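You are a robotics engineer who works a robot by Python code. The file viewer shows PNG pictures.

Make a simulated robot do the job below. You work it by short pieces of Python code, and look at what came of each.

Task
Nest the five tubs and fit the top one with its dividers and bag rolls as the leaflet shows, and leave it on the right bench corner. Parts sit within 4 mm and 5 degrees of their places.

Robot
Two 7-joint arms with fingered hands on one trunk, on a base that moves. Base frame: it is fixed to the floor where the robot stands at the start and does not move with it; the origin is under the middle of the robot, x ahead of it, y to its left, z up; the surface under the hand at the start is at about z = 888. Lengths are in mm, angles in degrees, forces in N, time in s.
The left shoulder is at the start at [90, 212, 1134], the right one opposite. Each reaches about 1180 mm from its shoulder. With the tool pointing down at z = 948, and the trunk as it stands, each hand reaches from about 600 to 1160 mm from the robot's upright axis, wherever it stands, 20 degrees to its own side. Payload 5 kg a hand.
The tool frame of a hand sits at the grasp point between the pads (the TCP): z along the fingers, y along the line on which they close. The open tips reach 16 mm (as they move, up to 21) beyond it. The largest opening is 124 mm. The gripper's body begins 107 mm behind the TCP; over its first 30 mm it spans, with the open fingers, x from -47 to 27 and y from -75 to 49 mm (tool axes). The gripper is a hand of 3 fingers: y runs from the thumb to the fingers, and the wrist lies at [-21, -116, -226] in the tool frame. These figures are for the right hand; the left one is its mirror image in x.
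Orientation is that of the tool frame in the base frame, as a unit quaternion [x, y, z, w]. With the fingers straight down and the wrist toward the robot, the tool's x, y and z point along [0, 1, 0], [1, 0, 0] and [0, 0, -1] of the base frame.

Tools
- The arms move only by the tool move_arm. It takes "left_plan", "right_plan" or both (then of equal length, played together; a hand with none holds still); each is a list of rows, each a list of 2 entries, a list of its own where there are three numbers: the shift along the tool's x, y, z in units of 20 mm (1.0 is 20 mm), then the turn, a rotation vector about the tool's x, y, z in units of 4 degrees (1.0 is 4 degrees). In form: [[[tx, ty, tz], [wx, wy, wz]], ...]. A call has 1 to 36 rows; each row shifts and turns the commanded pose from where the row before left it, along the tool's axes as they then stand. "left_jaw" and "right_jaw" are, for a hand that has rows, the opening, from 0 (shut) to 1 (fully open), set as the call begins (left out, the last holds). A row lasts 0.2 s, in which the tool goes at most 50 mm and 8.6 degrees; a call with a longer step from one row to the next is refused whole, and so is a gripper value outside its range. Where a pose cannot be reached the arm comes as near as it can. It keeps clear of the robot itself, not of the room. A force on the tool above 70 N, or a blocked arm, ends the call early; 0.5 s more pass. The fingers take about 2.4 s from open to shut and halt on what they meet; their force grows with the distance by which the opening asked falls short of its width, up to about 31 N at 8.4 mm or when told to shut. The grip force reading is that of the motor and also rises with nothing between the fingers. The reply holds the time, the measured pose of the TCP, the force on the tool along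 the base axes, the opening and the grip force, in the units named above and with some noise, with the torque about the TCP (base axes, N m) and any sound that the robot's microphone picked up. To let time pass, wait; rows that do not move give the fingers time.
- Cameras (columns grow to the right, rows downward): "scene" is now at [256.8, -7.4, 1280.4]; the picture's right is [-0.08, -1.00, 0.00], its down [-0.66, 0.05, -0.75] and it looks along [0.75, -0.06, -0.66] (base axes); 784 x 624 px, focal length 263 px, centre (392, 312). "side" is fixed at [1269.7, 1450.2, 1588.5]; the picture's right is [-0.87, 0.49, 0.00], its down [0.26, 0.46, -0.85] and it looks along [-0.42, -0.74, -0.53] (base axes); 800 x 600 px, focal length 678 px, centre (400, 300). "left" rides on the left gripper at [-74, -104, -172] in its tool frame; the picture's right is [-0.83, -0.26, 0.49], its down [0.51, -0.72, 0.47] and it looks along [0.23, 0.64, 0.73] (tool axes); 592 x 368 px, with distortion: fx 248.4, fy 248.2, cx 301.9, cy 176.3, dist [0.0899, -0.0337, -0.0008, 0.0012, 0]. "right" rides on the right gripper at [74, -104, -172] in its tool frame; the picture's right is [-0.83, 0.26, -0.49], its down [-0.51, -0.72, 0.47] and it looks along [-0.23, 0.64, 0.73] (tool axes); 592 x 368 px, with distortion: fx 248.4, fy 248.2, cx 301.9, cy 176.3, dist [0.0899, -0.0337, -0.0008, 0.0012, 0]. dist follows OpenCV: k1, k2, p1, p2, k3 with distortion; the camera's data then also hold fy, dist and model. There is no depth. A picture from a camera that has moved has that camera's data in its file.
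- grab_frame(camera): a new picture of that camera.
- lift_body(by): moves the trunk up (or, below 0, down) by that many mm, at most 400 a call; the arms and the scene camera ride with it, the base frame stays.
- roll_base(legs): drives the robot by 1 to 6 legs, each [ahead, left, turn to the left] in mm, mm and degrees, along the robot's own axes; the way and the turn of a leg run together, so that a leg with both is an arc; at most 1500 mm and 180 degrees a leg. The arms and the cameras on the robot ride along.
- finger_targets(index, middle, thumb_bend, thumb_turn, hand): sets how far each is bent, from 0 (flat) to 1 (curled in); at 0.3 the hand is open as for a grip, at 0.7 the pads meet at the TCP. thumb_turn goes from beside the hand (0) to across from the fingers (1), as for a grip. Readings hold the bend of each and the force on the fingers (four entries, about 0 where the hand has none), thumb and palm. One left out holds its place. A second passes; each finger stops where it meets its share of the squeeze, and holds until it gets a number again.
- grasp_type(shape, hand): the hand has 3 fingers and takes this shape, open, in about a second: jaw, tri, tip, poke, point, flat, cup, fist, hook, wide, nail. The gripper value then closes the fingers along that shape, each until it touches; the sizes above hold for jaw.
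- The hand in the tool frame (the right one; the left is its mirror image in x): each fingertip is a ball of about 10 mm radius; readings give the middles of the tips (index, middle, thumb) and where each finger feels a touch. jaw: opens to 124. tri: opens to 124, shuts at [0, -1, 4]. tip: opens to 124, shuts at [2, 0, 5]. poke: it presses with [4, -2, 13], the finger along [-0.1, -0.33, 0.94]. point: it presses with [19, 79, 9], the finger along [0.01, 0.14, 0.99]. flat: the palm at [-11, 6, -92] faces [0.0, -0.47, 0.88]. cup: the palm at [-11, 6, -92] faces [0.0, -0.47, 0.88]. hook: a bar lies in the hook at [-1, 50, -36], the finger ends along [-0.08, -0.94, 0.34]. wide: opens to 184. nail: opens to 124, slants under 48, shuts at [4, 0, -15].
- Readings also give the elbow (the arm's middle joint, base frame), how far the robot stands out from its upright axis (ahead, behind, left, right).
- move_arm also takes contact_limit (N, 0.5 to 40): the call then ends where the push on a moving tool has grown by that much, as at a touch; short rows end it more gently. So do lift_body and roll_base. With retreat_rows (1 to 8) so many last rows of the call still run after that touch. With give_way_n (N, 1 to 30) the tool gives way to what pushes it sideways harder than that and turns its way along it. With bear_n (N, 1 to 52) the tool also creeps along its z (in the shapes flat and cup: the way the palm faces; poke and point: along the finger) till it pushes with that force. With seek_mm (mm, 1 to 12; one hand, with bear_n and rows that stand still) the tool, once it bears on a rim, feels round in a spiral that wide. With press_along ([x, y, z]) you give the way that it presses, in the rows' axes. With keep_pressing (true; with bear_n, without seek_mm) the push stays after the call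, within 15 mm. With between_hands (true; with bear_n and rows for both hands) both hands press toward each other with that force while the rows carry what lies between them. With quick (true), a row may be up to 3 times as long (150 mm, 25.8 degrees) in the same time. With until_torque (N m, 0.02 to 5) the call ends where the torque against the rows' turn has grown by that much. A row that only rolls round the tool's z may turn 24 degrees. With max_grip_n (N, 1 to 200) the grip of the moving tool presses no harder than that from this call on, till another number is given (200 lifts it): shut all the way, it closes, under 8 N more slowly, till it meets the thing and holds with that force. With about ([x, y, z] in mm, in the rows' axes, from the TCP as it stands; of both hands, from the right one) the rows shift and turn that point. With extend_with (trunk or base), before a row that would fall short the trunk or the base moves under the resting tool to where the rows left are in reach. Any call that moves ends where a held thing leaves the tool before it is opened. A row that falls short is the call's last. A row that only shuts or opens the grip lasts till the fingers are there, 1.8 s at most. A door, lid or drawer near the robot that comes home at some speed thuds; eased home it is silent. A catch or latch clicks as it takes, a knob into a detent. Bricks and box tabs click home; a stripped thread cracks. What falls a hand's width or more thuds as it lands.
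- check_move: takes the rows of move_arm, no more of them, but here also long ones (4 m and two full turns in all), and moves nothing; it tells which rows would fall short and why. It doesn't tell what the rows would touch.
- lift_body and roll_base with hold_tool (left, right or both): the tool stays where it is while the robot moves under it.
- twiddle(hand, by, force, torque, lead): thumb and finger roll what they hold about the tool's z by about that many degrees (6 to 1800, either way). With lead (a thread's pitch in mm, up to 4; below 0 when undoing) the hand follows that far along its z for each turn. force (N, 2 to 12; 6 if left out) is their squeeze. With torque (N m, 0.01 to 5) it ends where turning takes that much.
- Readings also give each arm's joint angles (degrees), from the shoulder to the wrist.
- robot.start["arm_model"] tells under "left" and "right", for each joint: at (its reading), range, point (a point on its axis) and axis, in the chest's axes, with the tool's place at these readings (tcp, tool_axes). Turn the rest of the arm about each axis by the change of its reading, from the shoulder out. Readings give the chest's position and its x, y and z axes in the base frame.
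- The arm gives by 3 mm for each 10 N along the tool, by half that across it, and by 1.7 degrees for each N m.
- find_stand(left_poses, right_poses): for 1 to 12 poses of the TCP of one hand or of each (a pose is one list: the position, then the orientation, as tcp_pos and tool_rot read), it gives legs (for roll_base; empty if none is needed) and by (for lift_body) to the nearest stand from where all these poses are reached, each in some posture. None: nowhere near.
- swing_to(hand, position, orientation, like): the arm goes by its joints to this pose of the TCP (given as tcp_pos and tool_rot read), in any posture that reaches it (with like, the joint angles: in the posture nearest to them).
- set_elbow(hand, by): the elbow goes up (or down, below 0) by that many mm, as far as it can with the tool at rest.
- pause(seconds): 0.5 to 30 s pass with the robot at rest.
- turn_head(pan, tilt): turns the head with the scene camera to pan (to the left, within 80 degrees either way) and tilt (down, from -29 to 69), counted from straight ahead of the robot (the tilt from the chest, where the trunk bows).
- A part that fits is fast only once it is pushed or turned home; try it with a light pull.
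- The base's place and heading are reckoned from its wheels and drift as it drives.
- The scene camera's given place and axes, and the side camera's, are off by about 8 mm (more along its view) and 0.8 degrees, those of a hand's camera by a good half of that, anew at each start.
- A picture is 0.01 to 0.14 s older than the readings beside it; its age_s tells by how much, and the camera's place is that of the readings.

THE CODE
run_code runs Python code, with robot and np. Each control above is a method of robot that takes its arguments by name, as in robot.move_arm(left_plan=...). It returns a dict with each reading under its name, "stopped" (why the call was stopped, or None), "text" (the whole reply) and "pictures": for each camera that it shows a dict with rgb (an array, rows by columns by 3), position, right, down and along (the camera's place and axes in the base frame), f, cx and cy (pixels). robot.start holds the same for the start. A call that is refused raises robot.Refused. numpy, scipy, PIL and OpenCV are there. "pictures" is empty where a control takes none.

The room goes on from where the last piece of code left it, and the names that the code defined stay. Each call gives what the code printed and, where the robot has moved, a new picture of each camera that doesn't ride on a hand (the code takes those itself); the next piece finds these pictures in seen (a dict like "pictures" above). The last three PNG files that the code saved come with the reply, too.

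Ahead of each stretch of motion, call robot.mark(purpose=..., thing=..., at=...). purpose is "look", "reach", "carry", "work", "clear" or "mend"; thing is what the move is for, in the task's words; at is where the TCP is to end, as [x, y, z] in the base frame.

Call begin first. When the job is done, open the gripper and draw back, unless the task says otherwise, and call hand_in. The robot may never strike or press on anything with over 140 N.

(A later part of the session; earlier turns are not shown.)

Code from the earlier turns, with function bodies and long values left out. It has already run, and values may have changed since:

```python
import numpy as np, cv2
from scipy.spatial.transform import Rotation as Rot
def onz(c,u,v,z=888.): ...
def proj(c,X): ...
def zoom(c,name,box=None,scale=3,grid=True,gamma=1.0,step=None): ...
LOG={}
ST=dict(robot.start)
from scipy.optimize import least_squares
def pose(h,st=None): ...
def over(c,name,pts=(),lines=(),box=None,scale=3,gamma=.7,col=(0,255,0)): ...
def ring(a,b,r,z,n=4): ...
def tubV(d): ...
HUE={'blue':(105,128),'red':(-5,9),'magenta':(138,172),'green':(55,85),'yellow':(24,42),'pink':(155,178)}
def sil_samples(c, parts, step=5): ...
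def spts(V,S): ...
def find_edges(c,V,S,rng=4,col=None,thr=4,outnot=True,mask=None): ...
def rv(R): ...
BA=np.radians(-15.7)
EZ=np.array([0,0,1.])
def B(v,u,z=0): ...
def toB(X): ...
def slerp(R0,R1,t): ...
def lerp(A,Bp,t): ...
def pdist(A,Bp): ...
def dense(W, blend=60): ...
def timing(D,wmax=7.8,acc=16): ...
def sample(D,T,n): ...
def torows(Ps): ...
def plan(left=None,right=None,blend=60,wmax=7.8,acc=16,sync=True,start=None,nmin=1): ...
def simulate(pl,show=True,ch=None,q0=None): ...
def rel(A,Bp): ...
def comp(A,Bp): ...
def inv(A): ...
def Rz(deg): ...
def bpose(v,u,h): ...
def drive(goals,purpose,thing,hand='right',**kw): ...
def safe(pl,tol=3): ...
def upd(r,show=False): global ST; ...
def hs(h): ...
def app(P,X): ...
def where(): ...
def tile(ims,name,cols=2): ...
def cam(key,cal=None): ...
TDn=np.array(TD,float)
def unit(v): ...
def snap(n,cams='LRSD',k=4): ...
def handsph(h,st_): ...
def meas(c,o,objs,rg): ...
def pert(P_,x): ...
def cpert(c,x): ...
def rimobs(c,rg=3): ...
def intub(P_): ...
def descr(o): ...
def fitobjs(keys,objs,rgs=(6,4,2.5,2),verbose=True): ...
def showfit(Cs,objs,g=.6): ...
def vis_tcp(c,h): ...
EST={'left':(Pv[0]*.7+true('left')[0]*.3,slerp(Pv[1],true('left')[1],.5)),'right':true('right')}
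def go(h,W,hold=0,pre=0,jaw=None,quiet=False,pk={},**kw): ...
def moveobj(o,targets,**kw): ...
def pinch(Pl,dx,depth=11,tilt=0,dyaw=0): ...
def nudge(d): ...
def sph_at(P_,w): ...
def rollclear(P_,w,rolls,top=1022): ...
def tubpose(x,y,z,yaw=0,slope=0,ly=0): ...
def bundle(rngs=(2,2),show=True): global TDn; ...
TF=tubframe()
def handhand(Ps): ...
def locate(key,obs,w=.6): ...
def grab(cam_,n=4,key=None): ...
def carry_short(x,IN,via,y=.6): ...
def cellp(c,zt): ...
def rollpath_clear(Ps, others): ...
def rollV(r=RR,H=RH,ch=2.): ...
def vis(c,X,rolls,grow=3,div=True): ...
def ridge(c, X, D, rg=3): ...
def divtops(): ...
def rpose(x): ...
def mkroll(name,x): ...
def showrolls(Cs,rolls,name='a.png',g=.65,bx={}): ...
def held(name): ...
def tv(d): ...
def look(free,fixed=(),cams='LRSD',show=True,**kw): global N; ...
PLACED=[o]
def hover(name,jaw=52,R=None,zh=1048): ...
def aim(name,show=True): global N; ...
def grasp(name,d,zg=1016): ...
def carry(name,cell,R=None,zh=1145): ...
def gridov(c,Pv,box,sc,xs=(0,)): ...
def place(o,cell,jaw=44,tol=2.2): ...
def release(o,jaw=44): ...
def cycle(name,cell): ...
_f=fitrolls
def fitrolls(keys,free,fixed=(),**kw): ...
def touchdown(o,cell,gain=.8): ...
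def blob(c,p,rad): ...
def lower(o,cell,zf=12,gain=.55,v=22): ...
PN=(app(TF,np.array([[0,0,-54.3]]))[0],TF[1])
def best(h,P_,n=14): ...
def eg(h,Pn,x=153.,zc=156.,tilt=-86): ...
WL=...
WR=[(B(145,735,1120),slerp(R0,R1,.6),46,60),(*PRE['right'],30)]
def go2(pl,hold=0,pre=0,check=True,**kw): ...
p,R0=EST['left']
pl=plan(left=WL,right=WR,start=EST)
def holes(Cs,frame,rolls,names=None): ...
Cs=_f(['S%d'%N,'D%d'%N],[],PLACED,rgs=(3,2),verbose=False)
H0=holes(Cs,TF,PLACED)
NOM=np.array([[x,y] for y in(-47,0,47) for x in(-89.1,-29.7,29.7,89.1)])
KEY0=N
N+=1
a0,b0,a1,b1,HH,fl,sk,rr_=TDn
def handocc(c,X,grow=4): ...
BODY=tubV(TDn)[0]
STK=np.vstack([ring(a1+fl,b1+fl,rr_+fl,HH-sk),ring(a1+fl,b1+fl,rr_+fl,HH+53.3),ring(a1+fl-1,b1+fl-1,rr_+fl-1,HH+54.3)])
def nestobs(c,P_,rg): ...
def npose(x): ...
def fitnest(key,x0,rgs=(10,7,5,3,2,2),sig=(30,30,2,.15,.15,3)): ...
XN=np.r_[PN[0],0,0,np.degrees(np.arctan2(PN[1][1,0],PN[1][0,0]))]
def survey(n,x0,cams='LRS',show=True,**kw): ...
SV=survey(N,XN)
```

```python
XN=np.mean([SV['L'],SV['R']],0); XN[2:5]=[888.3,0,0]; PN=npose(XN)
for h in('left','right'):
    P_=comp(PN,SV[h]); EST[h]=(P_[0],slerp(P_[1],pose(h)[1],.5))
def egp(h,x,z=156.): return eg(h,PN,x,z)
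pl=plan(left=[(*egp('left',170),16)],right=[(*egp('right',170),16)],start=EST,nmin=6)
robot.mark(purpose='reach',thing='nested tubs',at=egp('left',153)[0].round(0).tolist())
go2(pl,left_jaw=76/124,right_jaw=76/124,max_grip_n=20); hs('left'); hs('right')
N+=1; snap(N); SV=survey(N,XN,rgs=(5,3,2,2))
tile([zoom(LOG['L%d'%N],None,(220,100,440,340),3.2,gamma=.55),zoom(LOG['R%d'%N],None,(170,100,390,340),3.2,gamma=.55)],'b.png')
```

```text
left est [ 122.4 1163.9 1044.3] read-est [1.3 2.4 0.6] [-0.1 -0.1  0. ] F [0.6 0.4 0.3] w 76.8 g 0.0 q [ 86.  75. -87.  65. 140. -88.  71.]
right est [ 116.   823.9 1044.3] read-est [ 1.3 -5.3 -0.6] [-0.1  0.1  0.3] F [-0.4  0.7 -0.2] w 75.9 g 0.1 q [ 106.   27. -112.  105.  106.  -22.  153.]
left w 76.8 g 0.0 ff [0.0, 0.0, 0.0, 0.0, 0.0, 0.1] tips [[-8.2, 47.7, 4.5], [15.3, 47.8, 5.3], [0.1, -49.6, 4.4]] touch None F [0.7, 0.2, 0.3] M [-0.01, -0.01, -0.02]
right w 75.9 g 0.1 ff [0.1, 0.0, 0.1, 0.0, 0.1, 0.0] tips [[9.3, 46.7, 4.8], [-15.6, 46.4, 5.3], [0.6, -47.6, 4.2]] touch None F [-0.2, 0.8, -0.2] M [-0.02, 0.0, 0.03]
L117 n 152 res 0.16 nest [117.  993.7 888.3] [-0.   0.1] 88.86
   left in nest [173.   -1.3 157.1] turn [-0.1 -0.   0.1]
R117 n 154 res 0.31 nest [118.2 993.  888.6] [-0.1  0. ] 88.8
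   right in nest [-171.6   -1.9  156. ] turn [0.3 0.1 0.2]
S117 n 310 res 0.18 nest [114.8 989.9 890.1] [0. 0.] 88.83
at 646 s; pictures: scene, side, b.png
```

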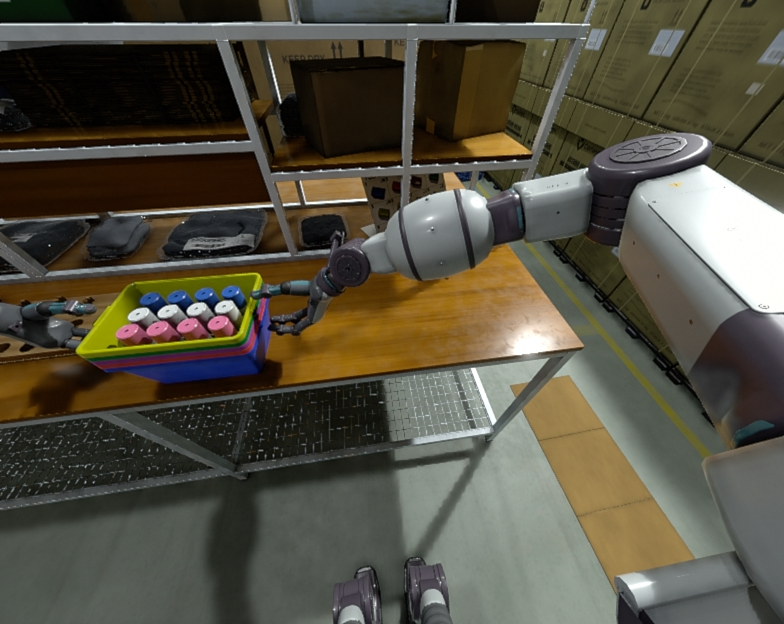

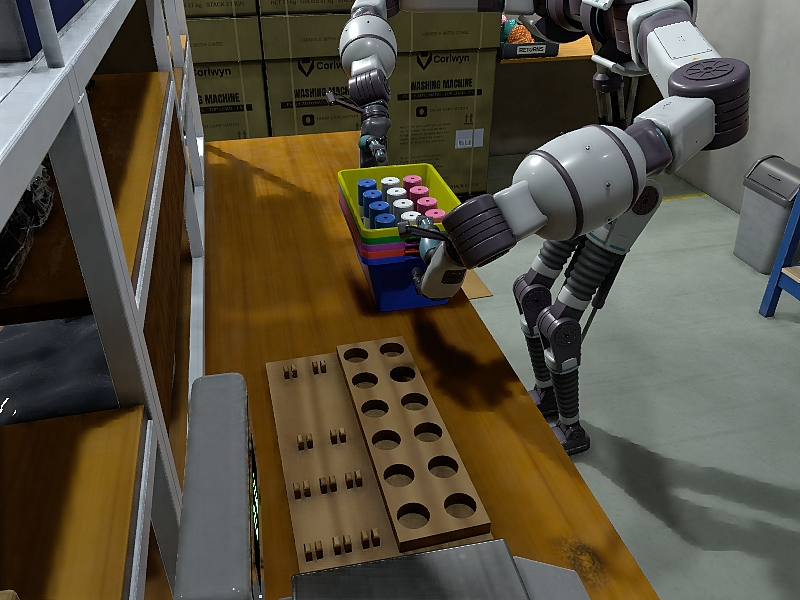

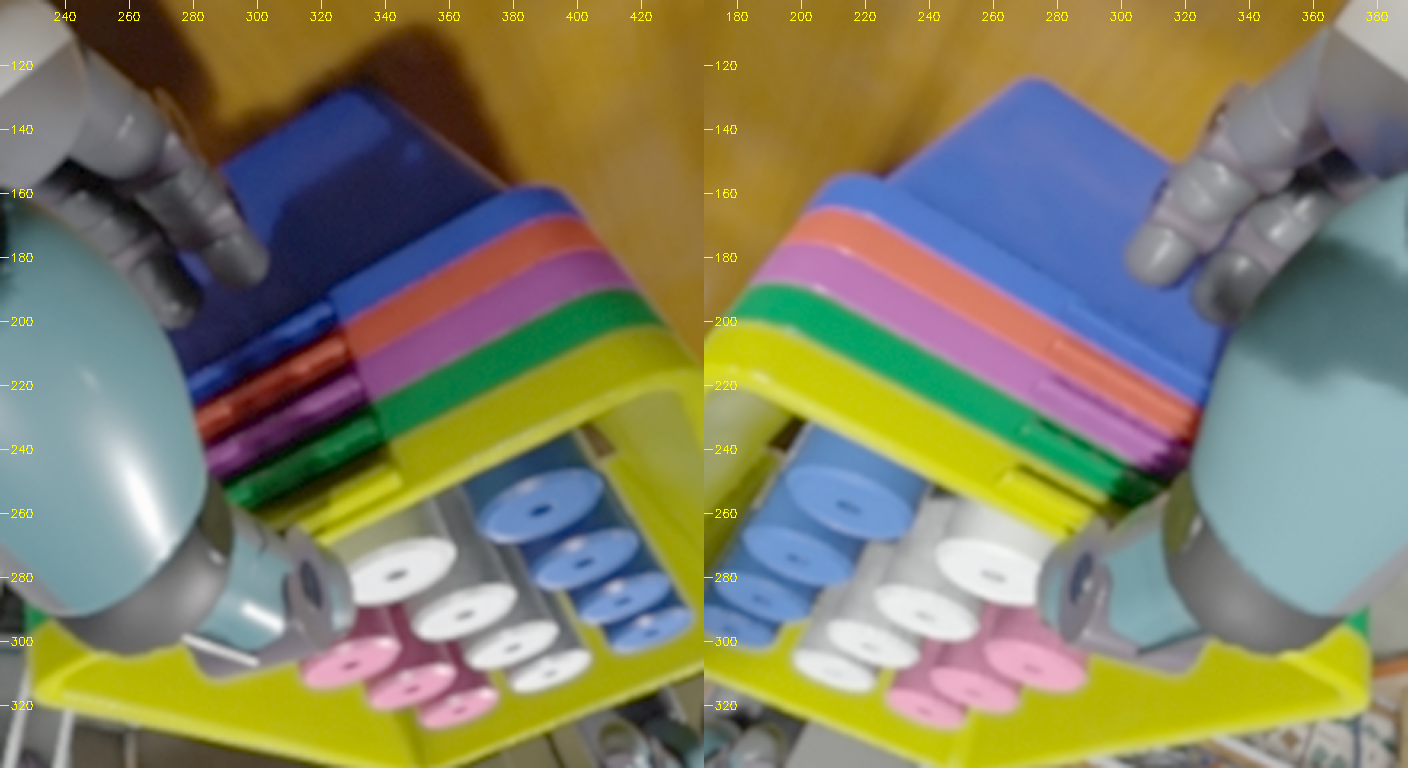

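```python
c=cam('S%d'%N)
Ls=[[B(0,700,888),B(0,0,888),B(520,0,888)]]
TGT=(155.,205.)
PT=(B(*TGT,888.3),Rz(90+np.degrees(BA)))
Ls+=[app(PT,np.array([[120,70,0],[120,-70,0],[-120,-70,0],[-120,70,0],[120,70,0.]]))]
over(c,'a.png',[],Ls,(400,200,640,400),5)
def carryplan(P0,Ws,start,**kw):
    D=dense([P0]+list(Ws),kw.pop('blend',30)); T=timing(D,kw.pop('wmax',4),kw.pop('acc',6)); n=int(np.ceil(T[-1])); O=sample(D,T,n)
    return {h:[comp(o_,rel(P0,start[h])) for o_ in O] for h in start}
G={h:egp(h,148) for h in('left','right')}
up=lambda P_,z:(P_[0]+EZ*z,P_[1])
pl=carryplan(up(PN,22),[(*up(PT,22),29)],{h:up(G[h],22) for h in G}); print(len(pl['left']))
pl2={h:[EST[h]]+pl[h][::2]+[pl[h][-1]] for h in pl}
print(robot.check_move(**{h+'_plan':torows(pl2[h]) for h in pl2})['text']); simulate(pl)
```

```text
32
every row is in reach
left fingertips at the last pose, as now bent (base frame): [[527.0, -242.0, 1018.0], [505.0, -236.0, 1018.0], [518.0, -246.0, 1115.0]]
right fingertips at the last pose, as now bent (base frame): [[457.0, -531.0, 1018.0], [433.0, -525.0, 1018.0], [450.0, -523.0, 1113.0]]
left 31 rows err [0. 0.] q end [ 75.  22. -70.  97.  84. -55. 154.] margin [85. 45. 64. 37. 25. 30. 18.] elbow [ 457.  405. 1132.]
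right 31 rows err [0. 0.] q end [ 68.  68. -53.  60. 125. -96.  79.] margin [63. 48. 36. 34. 35. 19. 16.] elbow [  -6. -514. 1237.]
at 646 s; pictures: scene, side, a.png
```

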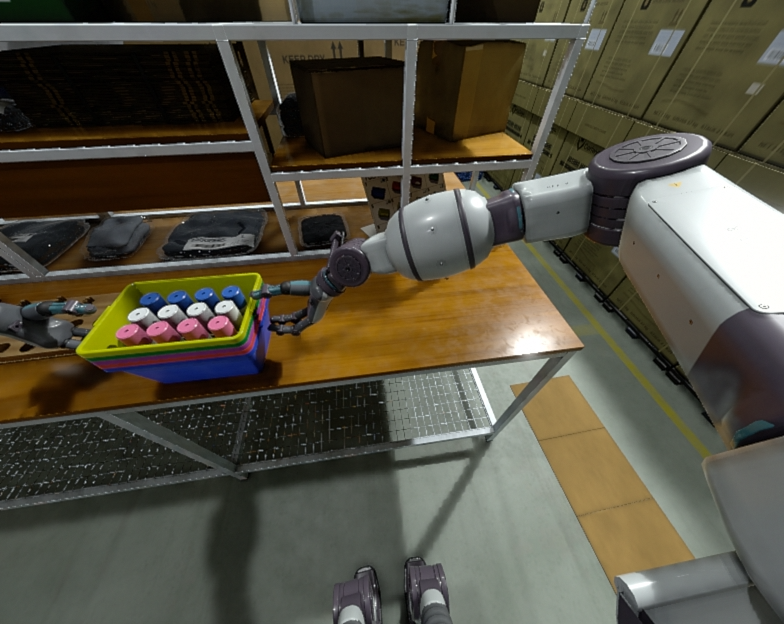

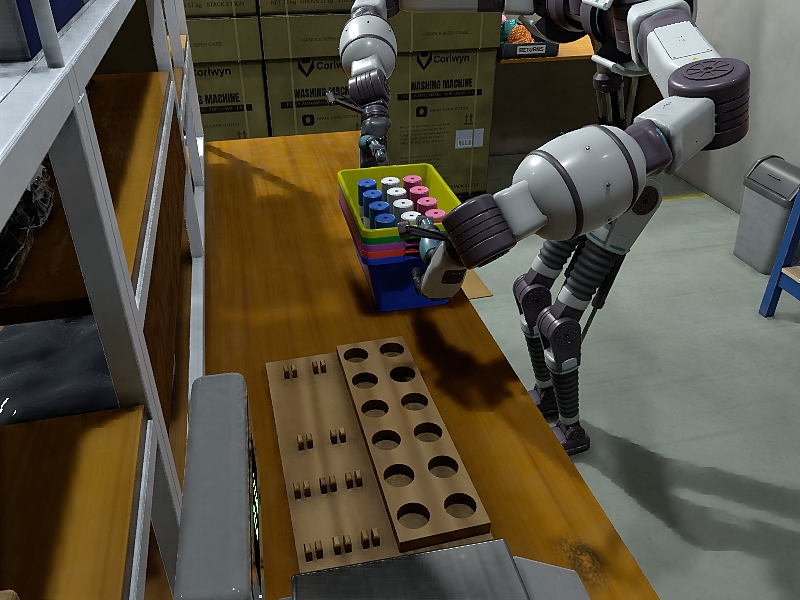

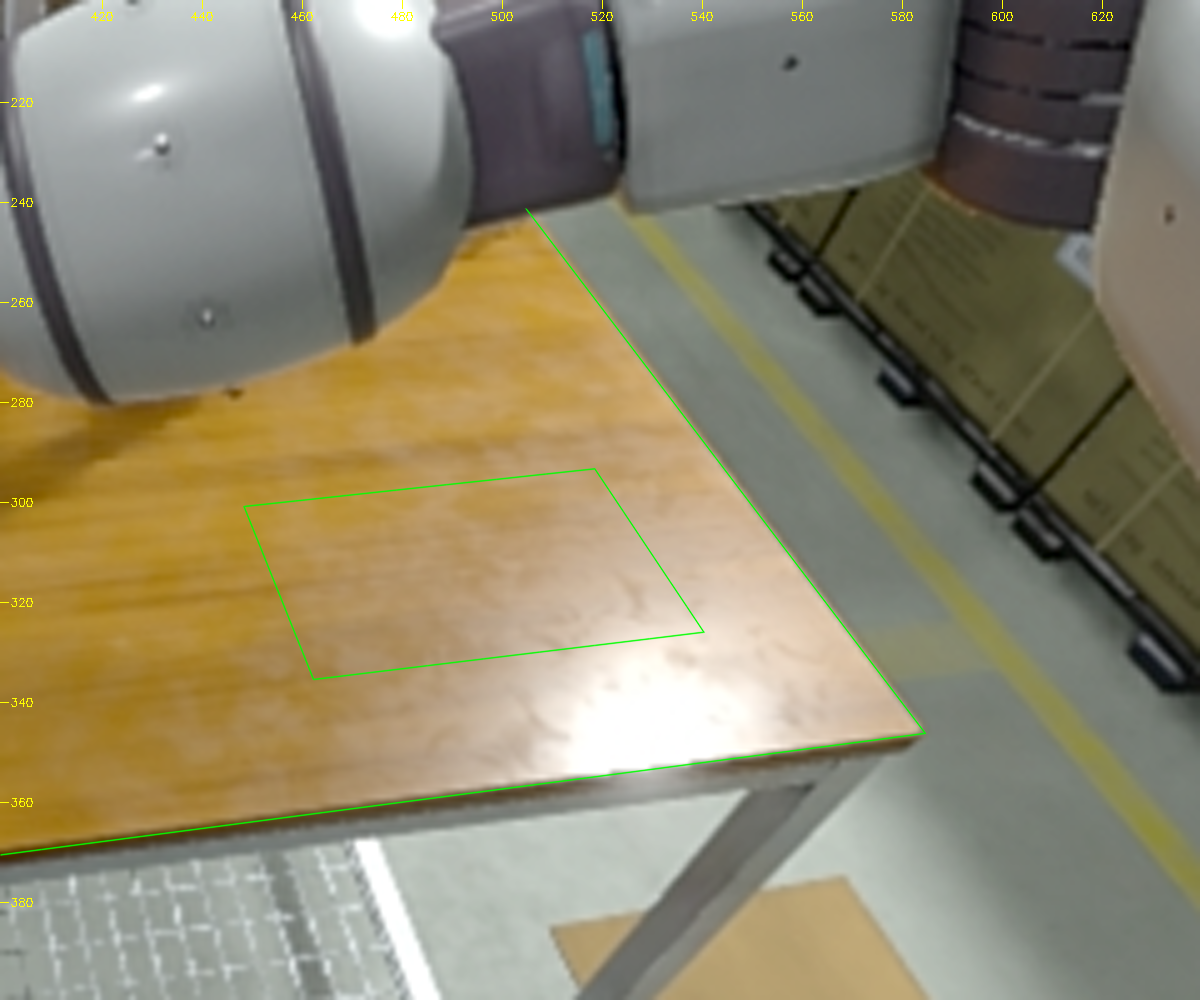

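```python
for h in('left','right'):
    P_=comp(PN,SV[h]); EST[h]=(EST[h][0]+.6*(P_[0]-EST[h][0]),EST[h][1])
pl=plan(left=[(*egp('left',157),5,1),(*egp('left',145),2.2)],right=[(*egp('right',157),5,1),(*egp('right',145),2.2)],start=EST)
r=go2(pl,contact_limit=3.5); hs('left'); hs('right'); print([rel(PN,EST[h])[0].round(1) for h in EST])
N+=1; snap(N); SV=survey(N,XN,rgs=(4,3,2,2),show=False)
tile([zoom(LOG['L%d'%N],None,(220,100,440,340),3.2,gamma=.55),zoom(LOG['R%d'%N],None,(170,100,390,340),3.2,gamma=.55)],'b.png')
```

```text
STOPPED stopped in row 7 (right hand): the force on the tool changed by as much as was asked; the commanded pose now lies on the row's line, as far along as the tool got
left est [ 122.  1146.5 1044.3] read-est [-1.5  0.   1.4] [ 0.  -0.1 -0.2] F [ 0.2  0.5 -0.2] w 76.9 g 0.1 q [ 85.  76. -86.  69. 140. -86.  72.]
right est [ 116.3  839.6 1044.3] read-est [-0.3  0.  -1.1] [-0.4  0.1  0.2] F [ 0.2 -1.9 -0.3] w 76.1 g 0.1 q [ 106.   24. -112.  104.  105.  -22.  155.]
left w 76.9 g 0.1 ff [0.0, 0.8, 0.2, 0.0, 0.0, 0.0] tips [[-8.2, 47.7, 4.5], [15.3, 47.8, 5.3], [0.1, -49.6, 4.4]] touch [None, [15.2, 47.2, 15.4], None] F [0.3, 0.4, -0.2] M [0.03, -0.02, 0.02]
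right w 76.1 g 0.1 ff [0.0, 1.5, 0.1, 0.0, 0.0, 0.1] tips [[9.3, 46.7, 4.8], [-16.3, 47.2, 5.3], [0.6, -47.6, 4.2]] touch [None, [-10.3, 46.9, 15.3], None] F [-0.3, -1.9, -0.3] M [-0.09, -0.02, -0.03]
[array([152.6,  -1.9, 156. ]), array([-154.4,   -1.8,  156. ])]
L118 n 146 res 0.16 nest [116.8 995.7 888. ] [-0.1 -0. ] 88.71
   left in nest [152.6  -1.  157.5] turn [-0.1 -0.1  0.1]
R118 n 168 res 0.33 nest [117.7 993.7 890.5] [-0.3 -0. ] 88.8
   right in nest [-152.5   -1.9  155.4] turn [0.4 0.3 0.3]
S118 n 307 res 0.18 nest [114.8 990.1 890.1] [0. 0.] 88.85
at 648 s; pictures: scene, side, b.png
```

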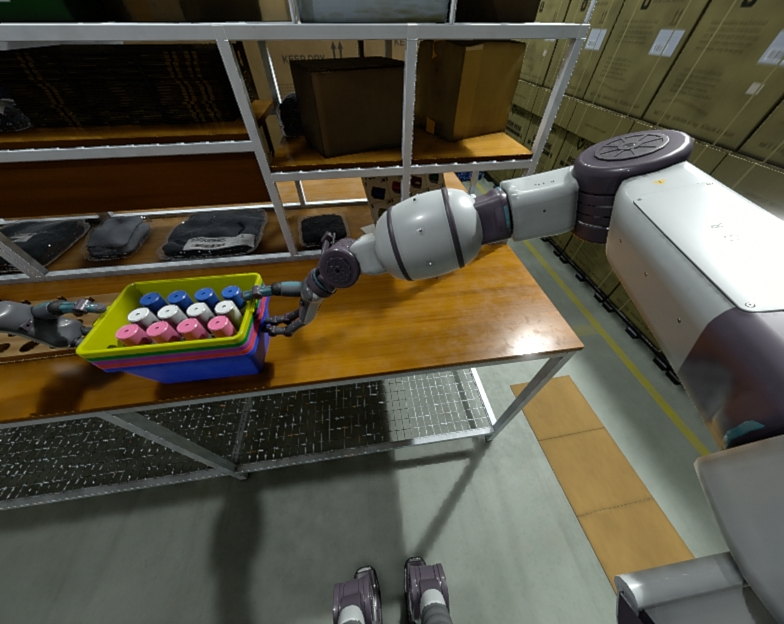

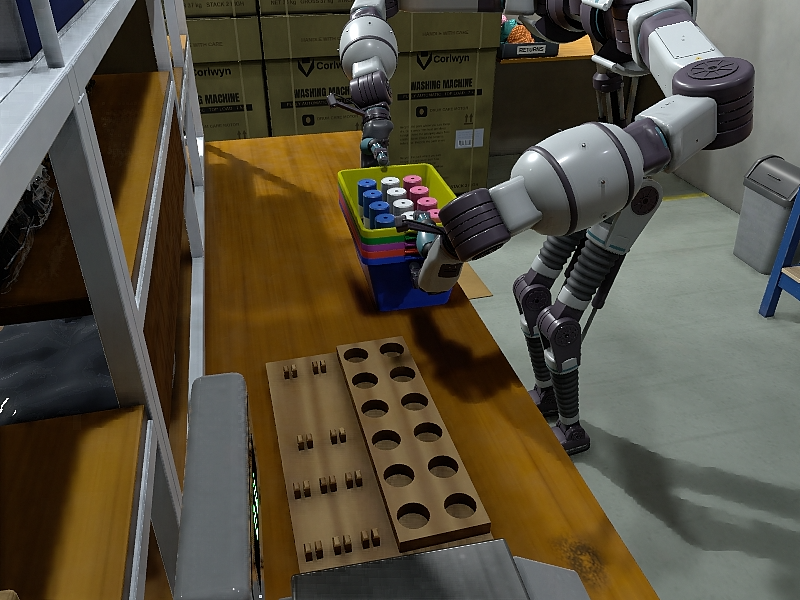

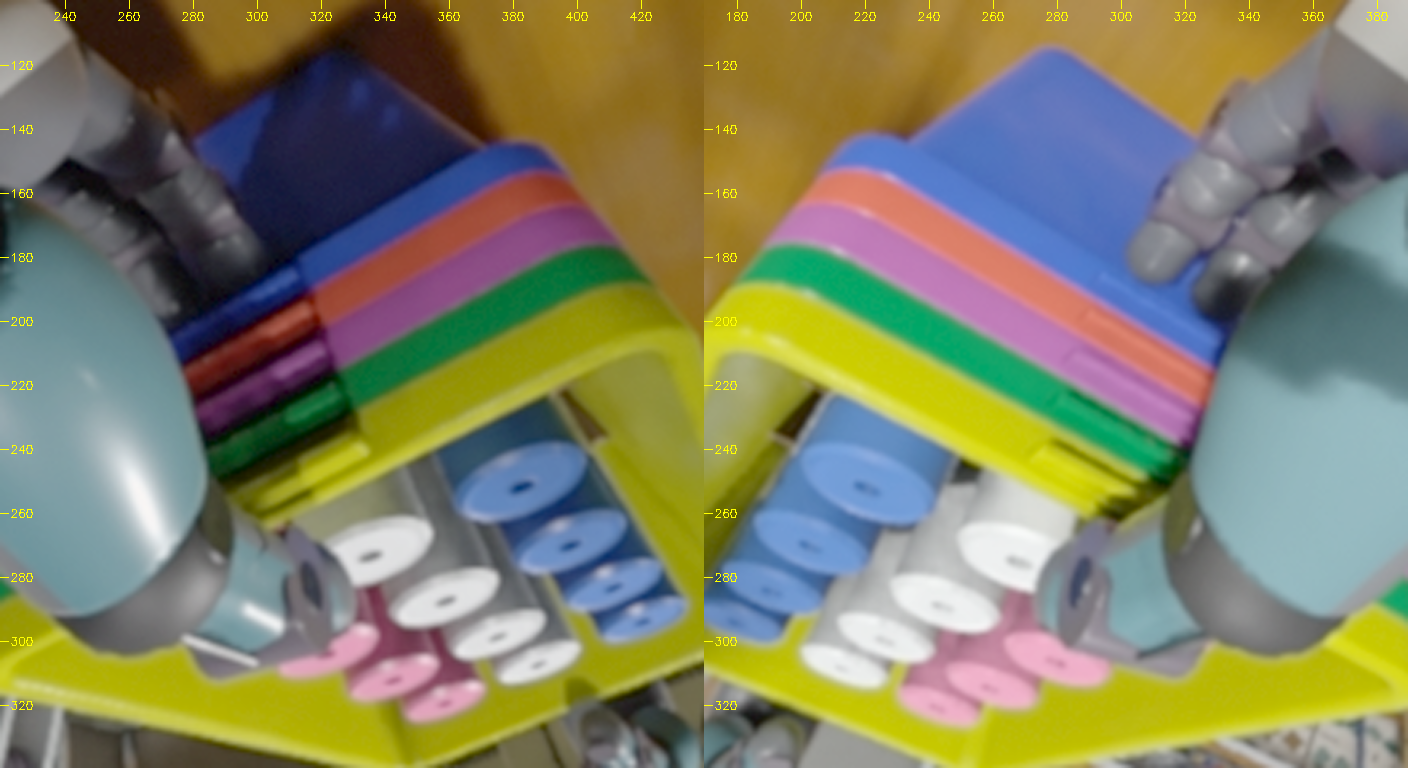

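```python
def inw(h,d,dz=0,P_=None):
    p,R=P_ or EST[h]; z=R[:,2].copy(); z[2]=0; return p+unit(z)*d+EZ*dz,R
pl={'left':[EST['left'],inw('left',1.5,-.7),inw('left',3,-.7)],'right':[EST['right'],inw('right',1.2,.3),inw('right',2.4,.3)]}
r=go2(pl,hold=4,check=False,left_jaw=0,right_jaw=0,max_grip_n=18); hs('left'); hs('right')
print([ (Rz(-np.degrees(BA))@ST[h+'_mean force']).round(1) for h in EST])
N+=1; snap(N); SV=survey(N,XN,rgs=(4,3,2,2),show=False)
tile([zoom(LOG['L%d'%N],None,(220,100,440,340),3.2,gamma=.55),zoom(LOG['R%d'%N],None,(170,100,390,340),3.2,gamma=.55)],'b.png')
```

```text
left est [ 122.  1143.5 1043.6] read-est [-0.5  3.4 -1.4] [ 0.4 -0.3  0. ] F [-0.3  4.7 -1.3] w 67.9 g 13.2 q [ 85.  76. -86.  69. 139. -85.  72.]
right est [ 116.4  842.  1044.6] read-est [ 0.7 -4.3 -2.9] [-1.   0.1  0.1] F [-0.8 -7.1 -3.9] w 68.1 g 0.0 q [ 106.   24. -112.  104.  105.  -22.  156.]
left w 67.9 g 13.2 ff [0.2, 4.9, 0.0, 0.0, 0.0, 0.0] tips [[-7.6, 42.9, 5.5], [15.7, 44.3, 5.3], [-0.3, -44.9, 3.7]] touch [[-7.9, 33.9, 4.9], [13.8, 42.6, 16.4], None] F [0.8, 4.6, -1.3] M [0.25, -0.09, -0.07]
right w 68.1 g 0.0 ff [1.3, 6.9, 0.0, 0.0, 0.1, 0.1] tips [[8.9, 41.6, 5.8], [-16.2, 44.0, 4.9], [0.4, -45.8, 3.0]] touch [[12.4, 39.0, 11.6], [-10.3, 43.3, 16.3], None] F [-2.4, -6.7, -3.9] M [-0.36, 0.07, 0.02]
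[array([ 0.2,  4.9, -3.1]), array([-0.1, -7.2, -3.7])]
L119 n 151 res 0.17 nest [117.8 992.6 888.2] [-0.1  0.1] 88.92
   left in nest [152.8  -0.9 155.5] turn [-0.1 -0.5 -0. ]
R119 n 165 res 0.29 nest [118.5 993.  889.7] [-0.3 -0.1] 88.88
   right in nest [-153.    -2.3  154.2] turn [0.3 0.9 0.3]
S119 n 305 res 0.17 nest [114.9 990.3 889.9] [-0.  0.] 88.88
at 650 s; pictures: scene, side, b.png
```

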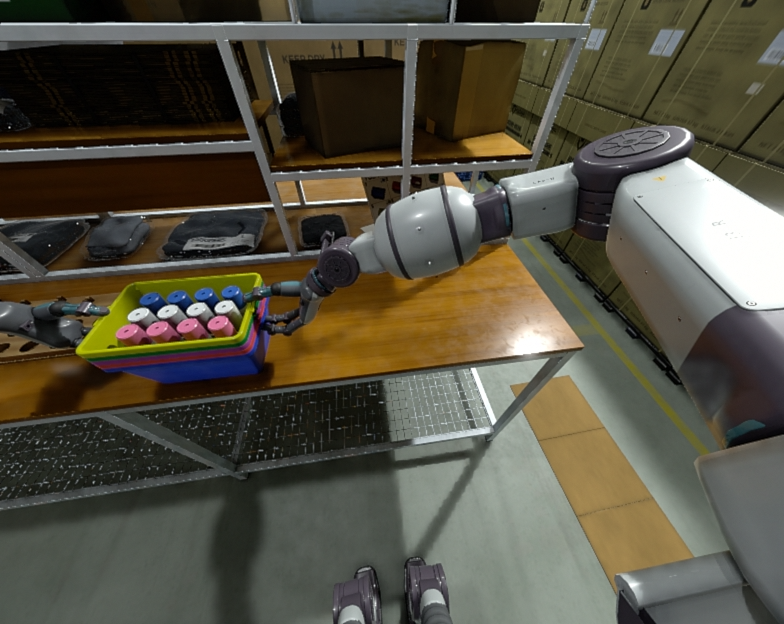

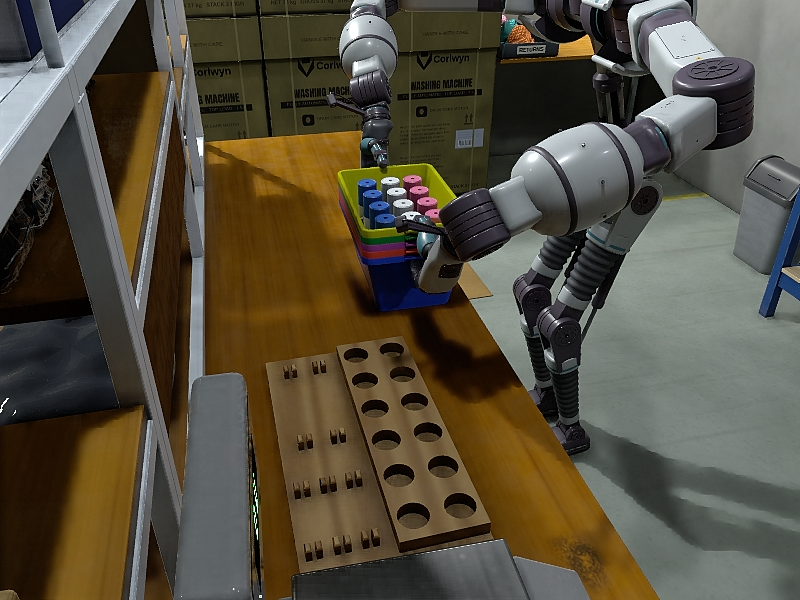

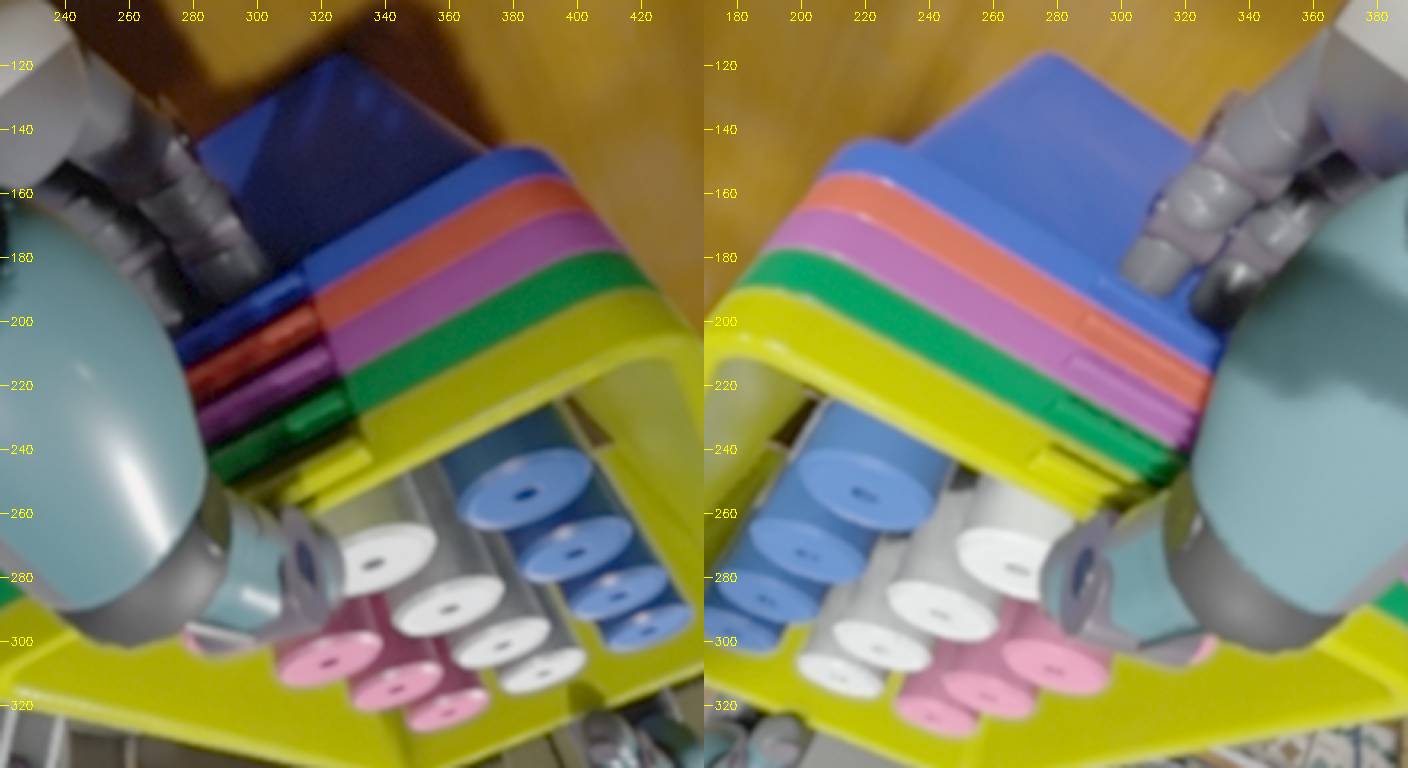

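```python
r=go2({h:[EST[h]] for h in('left','right')},hold=5,check=False,left_jaw=0,right_jaw=0,max_grip_n=18); hs('left'); hs('right')
print([ (Rz(-np.degrees(BA))@ST[h+'_mean force']).round(1) for h in EST], ST['left_bend'],ST['right_bend'])
N+=1; snap(N); SV=survey(N,XN,rgs=(4,3,2,2),show=False)
tile([zoom(LOG['L%d'%N],None,(220,100,440,340),3.2,gamma=.55),zoom(LOG['R%d'%N],None,(170,100,390,340),3.2,gamma=.55)],'b.png')
```

```text
left est [ 122.  1143.5 1043.6] read-est [-0.9  3.5 -1.4] [ 0.7 -0.2  0.1] F [0.7 7.1 0.2] w 62.0 g 18.4 q [ 85.  76. -86.  69. 139. -85.  73.]
right est [ 116.4  842.  1044.6] read-est [ 1.5 -3.2 -3.5] [-1.  -0.   0.3] F [-0.7 -7.  -1.5] w 61.5 g 18.0 q [ 106.   24. -113.  104.  105.  -22.  156.]
left w 62.0 g 18.4 ff [11.3, 10.8, 0.0, 0.1, 16.8, 0.0] tips [[-8.0, 39.7, 4.4], [15.4, 42.4, 4.1], [-0.4, -41.7, 3.5]] touch [[-8.4, 34.0, 5.3], [14.2, 38.4, 12.2], [-0.6, -34.7, 3.5]] F [2.3, 6.7, 0.2] M [0.31, -0.09, -0.15]
right w 61.5 g 18.0 ff [15.6, 9.2, 0.1, 0.0, 16.3, 0.0] tips [[7.8, 39.9, 5.2], [-16.5, 41.4, 3.8], [0.3, -42.0, 3.7]] touch [[10.0, 36.5, 8.3], [-14.9, 37.1, 11.3], [-0.3, -34.6, 3.5]] F [-2.3, -6.6, -1.5] M [-0.46, 0.11, 0.0]
[array([0.7, 6.6, 0.1]), array([-0. , -7.4, -1.5])] [0.5, 0.5, 0.5, 1.0] [0.5, 0.5, 0.5, 1.0]
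L120 n 155 res 0.18 nest [117.  994.6 887. ] [-0.1  0.1] 88.9
   left in nest [152.7  -0.7 155.3] turn [-0.  -0.6 -0.1]
R120 n 166 res 0.28 nest [119.5 992.7 889. ] [-0.4 -0. ] 88.88
   right in nest [-153.4   -2.4  155. ] turn [0.2 1.  0.2]
S120 n 307 res 0.17 nest [114.9 990.4 889.9] [0. 0.] 88.93
at 655 s; pictures: scene, side, b.png
```

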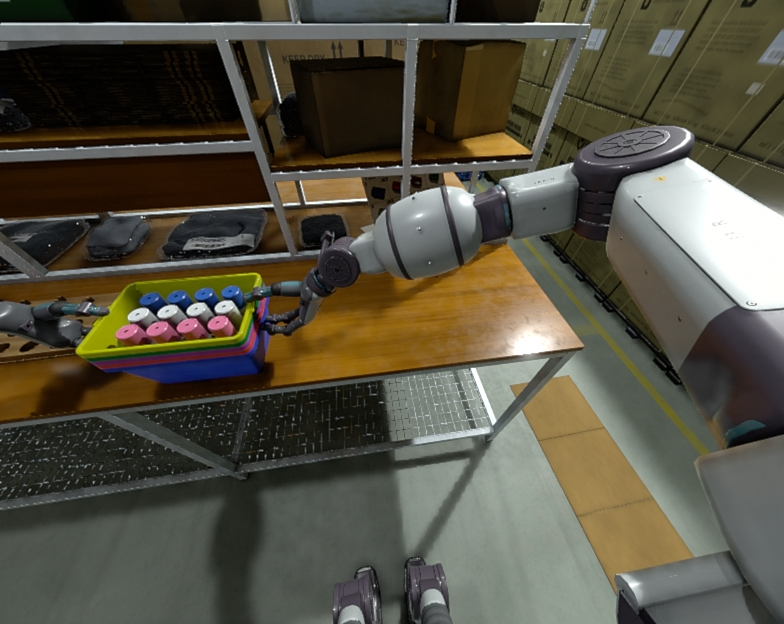

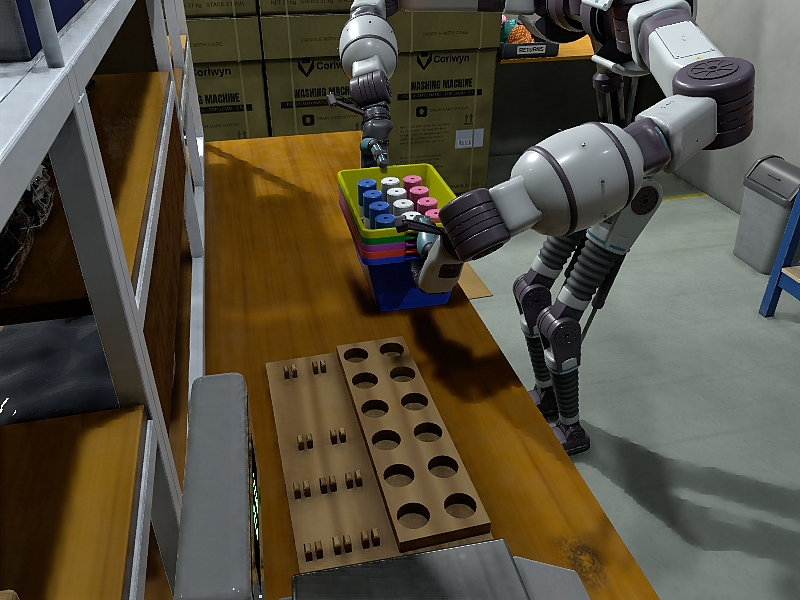

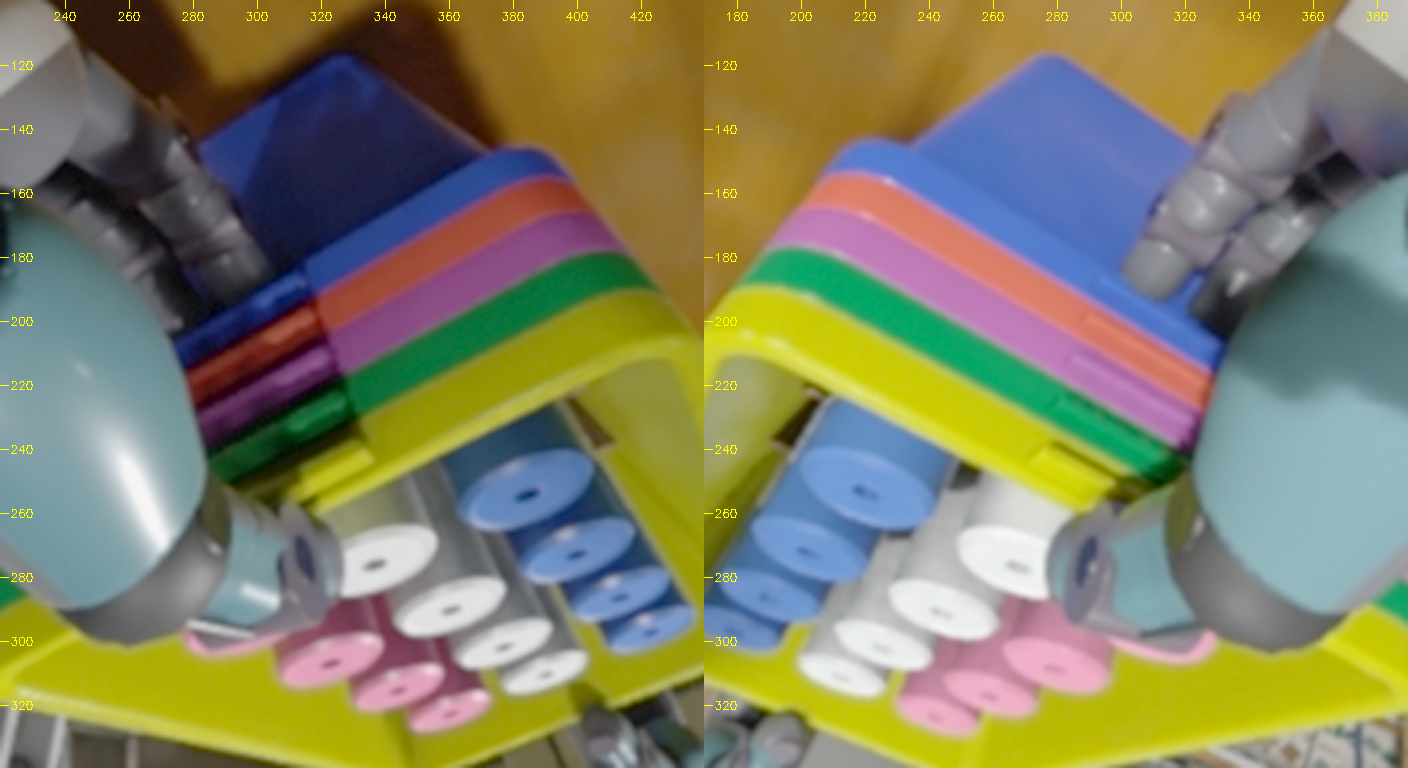

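```python
prof=[(0,0),(2,.5),(4,1.5),(4,4),(4,8),(4,13),(4,18),(4,22),(4,24)]
pl={h:[inw(h,d,z) for d,z in prof] for h in('left','right')}
TGT=(145.,195.); PT=(B(*TGT,888.3),Rz(90+np.degrees(BA)))
robot.mark(purpose='carry',thing='nested tubs',at=eg('left',PT)[0].round(0).tolist())
r=go2(pl,check=False); hs('left'); hs('right')
N+=1; snap(N); X1=XN+[0,0,21,0,0,0]; SV=survey(N,X1,rgs=(5,3,2,2),sig=(10,10,6,2,2,3))
```

```text
left est [ 121.9 1139.5 1067.6] read-est [ 0.6  8.6 -4.5] [ 1.2 -0.   0. ] F [  0.7  13.3 -11.7] w 62.5 g 18.2 q [ 87.  77. -85.  71. 138. -86.  75.]
right est [ 116.4  846.  1068.6] read-est [ 2.9 -5.7 -7.1] [-1.5  0.2  0.2] F [ -0.3 -14.7 -11.9] w 62.0 g 17.7 q [ 108.   24. -112.  105.  106.  -24.  157.]
left w 62.5 g 18.2 ff [15.2, 17.6, 0.0, 0.1, 13.0, 0.0] tips [[-9.0, 44.0, 4.9], [15.3, 45.1, 4.5], [-0.3, -37.8, 3.5]] touch [[-9.1, 38.1, 4.4], [14.0, 41.5, 11.7], [-0.3, -29.9, 4.7]] F [3.8, 12.8, -11.7] M [0.55, -0.19, -0.19]
right w 62.0 g 17.7 ff [17.2, 17.7, 0.0, 0.1, 12.8, 0.0] tips [[8.8, 43.5, 5.4], [-16.4, 44.1, 3.8], [0.0, -39.3, 3.5]] touch [[9.0, 37.1, 6.7], [-14.6, 39.1, 11.7], [-0.1, -31.7, 4.3]] F [-3.7, -14.2, -11.9] M [-0.59, 0.19, 0.1]
L121 n 150 res 0.17 nest [117.6 995.1 902.7] [-0.3  0.1] 89.13
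   left in nest [151.8  -1.  159.4] turn [ 0.4 -1.3 -0.3]
R121 n 166 res 0.31 nest [120.8 992.6 904. ] [-0.7  0.1] 89.14
   right in nest [-152.4   -2.4  157.9] turn [0.9 1.5 0.1]
S121 n 312 res 0.17 nest [116.7 990.6 905.3] [-0.3  0.1] 89.17
at 658 s; pictures: scene, side
```

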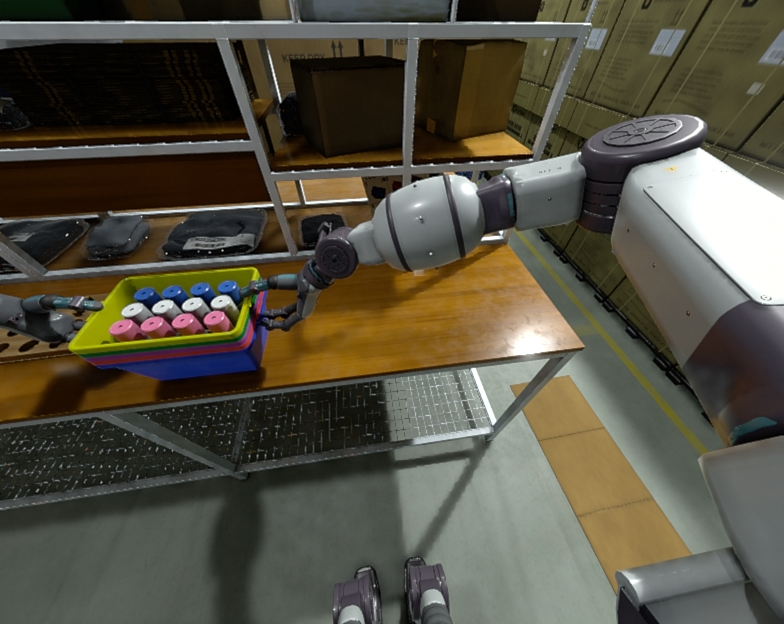

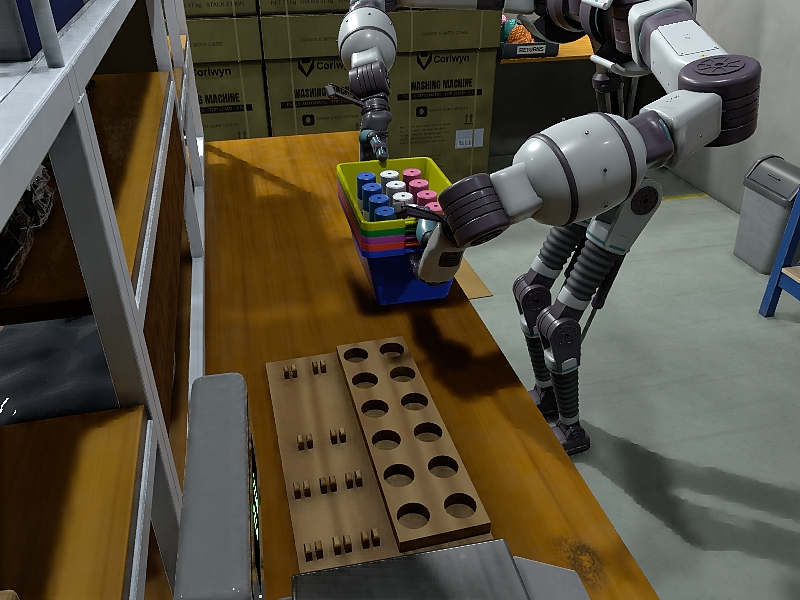

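```python
n=36; k=np.arange(n)+.5; w=np.minimum(1,np.minimum(k,n-k)/8); w=.5-.5*np.cos(np.pi*w); s=np.r_[0,np.cumsum(w)]/w.sum(); print((np.diff(s)*800).round(1))
XC=np.mean([SV['L'],SV['R']],0); C0=(np.r_[XC[:2],0],Rz(XC[5])); C1=(np.r_[PT[0][:2],0],PT[1])
zz=lambda i:11*(np.sin(np.pi/2*min(i/7,1))**2)-14*(np.sin(np.pi/2*max((i-27)/9,0))**2)
pl={}
for h in('left','right'):
    g_=rel(C0,EST[h]); pl[h]=[inw(h,1.5*min(i/3,1),zz(i),comp(lerp(C0,C1,s[i]),g_)) for i in range(n+1)]
print([toB(pl[h][-1][0]).round(1) for h in pl],[pdist(pl[h][0],EST[h]) for h in pl])
r=go2(pl); hs('left'); hs('right')
N+=1; snap(N); X2=np.r_[PT[0][:2],900.5,0,0,90+np.degrees(BA)]; SV=survey(N,X2,rgs=(7,5,3,2,2),sig=(10,10,6,2,2,3))
```

```text
[ 0.3  2.4  6.3 11.5 17.1 22.2 26.2 28.3 28.6 28.6 28.6 28.6 28.6 28.6 28.6 28.6 28.6 28.6 28.6 28.6 28.6 28.6 28.6 28.6 28.6 28.6 28.6 28.6 28.3 26.2 22.2 17.1 11.5  6.3  2.4  0.3]
[array([ 145.5,  339.2, 1064.6]), array([ 144.5,   48.6, 1065.6])] [(np.float64(0.0), np.float64(9.030554639675917e-16)), (np.float64(0.0), np.float64(4.099170048254239e-16))]
left est [ 145.5  339.2 1064.6] read-est [ 2.5  7.3 -8. ] [ 1.5  0.2 -0.5] F [ -0.5  15.  -10.6] w 61.9 g 17.8 q [ 98.  23. -99.  98. 101. -34. 154.]
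right est [ 144.5   48.6 1065.6] read-est [-0.8 -8.7 -8.4] [-1.6  0.2 -0.6] F [  0.4 -15.3 -11.9] w 61.4 g 18.1 q [ 94.  72. -95.  61. 141. -88.  72.]
left w 61.9 g 17.8 ff [14.3, 18.5, 0.1, 0.0, 11.4, 0.1] tips [[-9.0, 44.0, 4.9], [15.7, 45.0, 3.8], [-0.3, -34.3, 3.3]] touch [[-9.0, 37.9, 5.0], [16.3, 42.1, 13.0], [0.0, -30.3, 3.6]] F [3.0, 14.7, -10.6] M [0.6, -0.13, -0.19]
right w 61.4 g 18.1 ff [19.5, 15.1, 0.0, 0.0, 10.8, 0.0] tips [[8.8, 43.5, 5.4], [-15.1, 44.6, 3.7], [0.1, -35.4, 3.9]] touch [[9.7, 39.2, 7.8], [-14.1, 40.3, 11.3], [-0.2, -30.5, 3.0]] F [-3.2, -15.0, -11.9] M [-0.66, 0.16, 0.01]
L122 n 117 res 0.1 nest [144.2 193.  899.2] [-0.3  0.5] 89.12
   left in nest [151.3  -0.8 159.2] turn [ 0.4 -1.9  0.1]
R122 n 174 res 0.22 nest [145.6 192.6 899.3] [-0.4  0.4] 89.15
   right in nest [-153.3   -2.   158.8] turn [0.6 1.3 0.2]
S122 n 266 res 0.26 nest [143.1 199.7 901.8] [-0.3 -2.1] 91.16
at 669 s; pictures: scene, side
```

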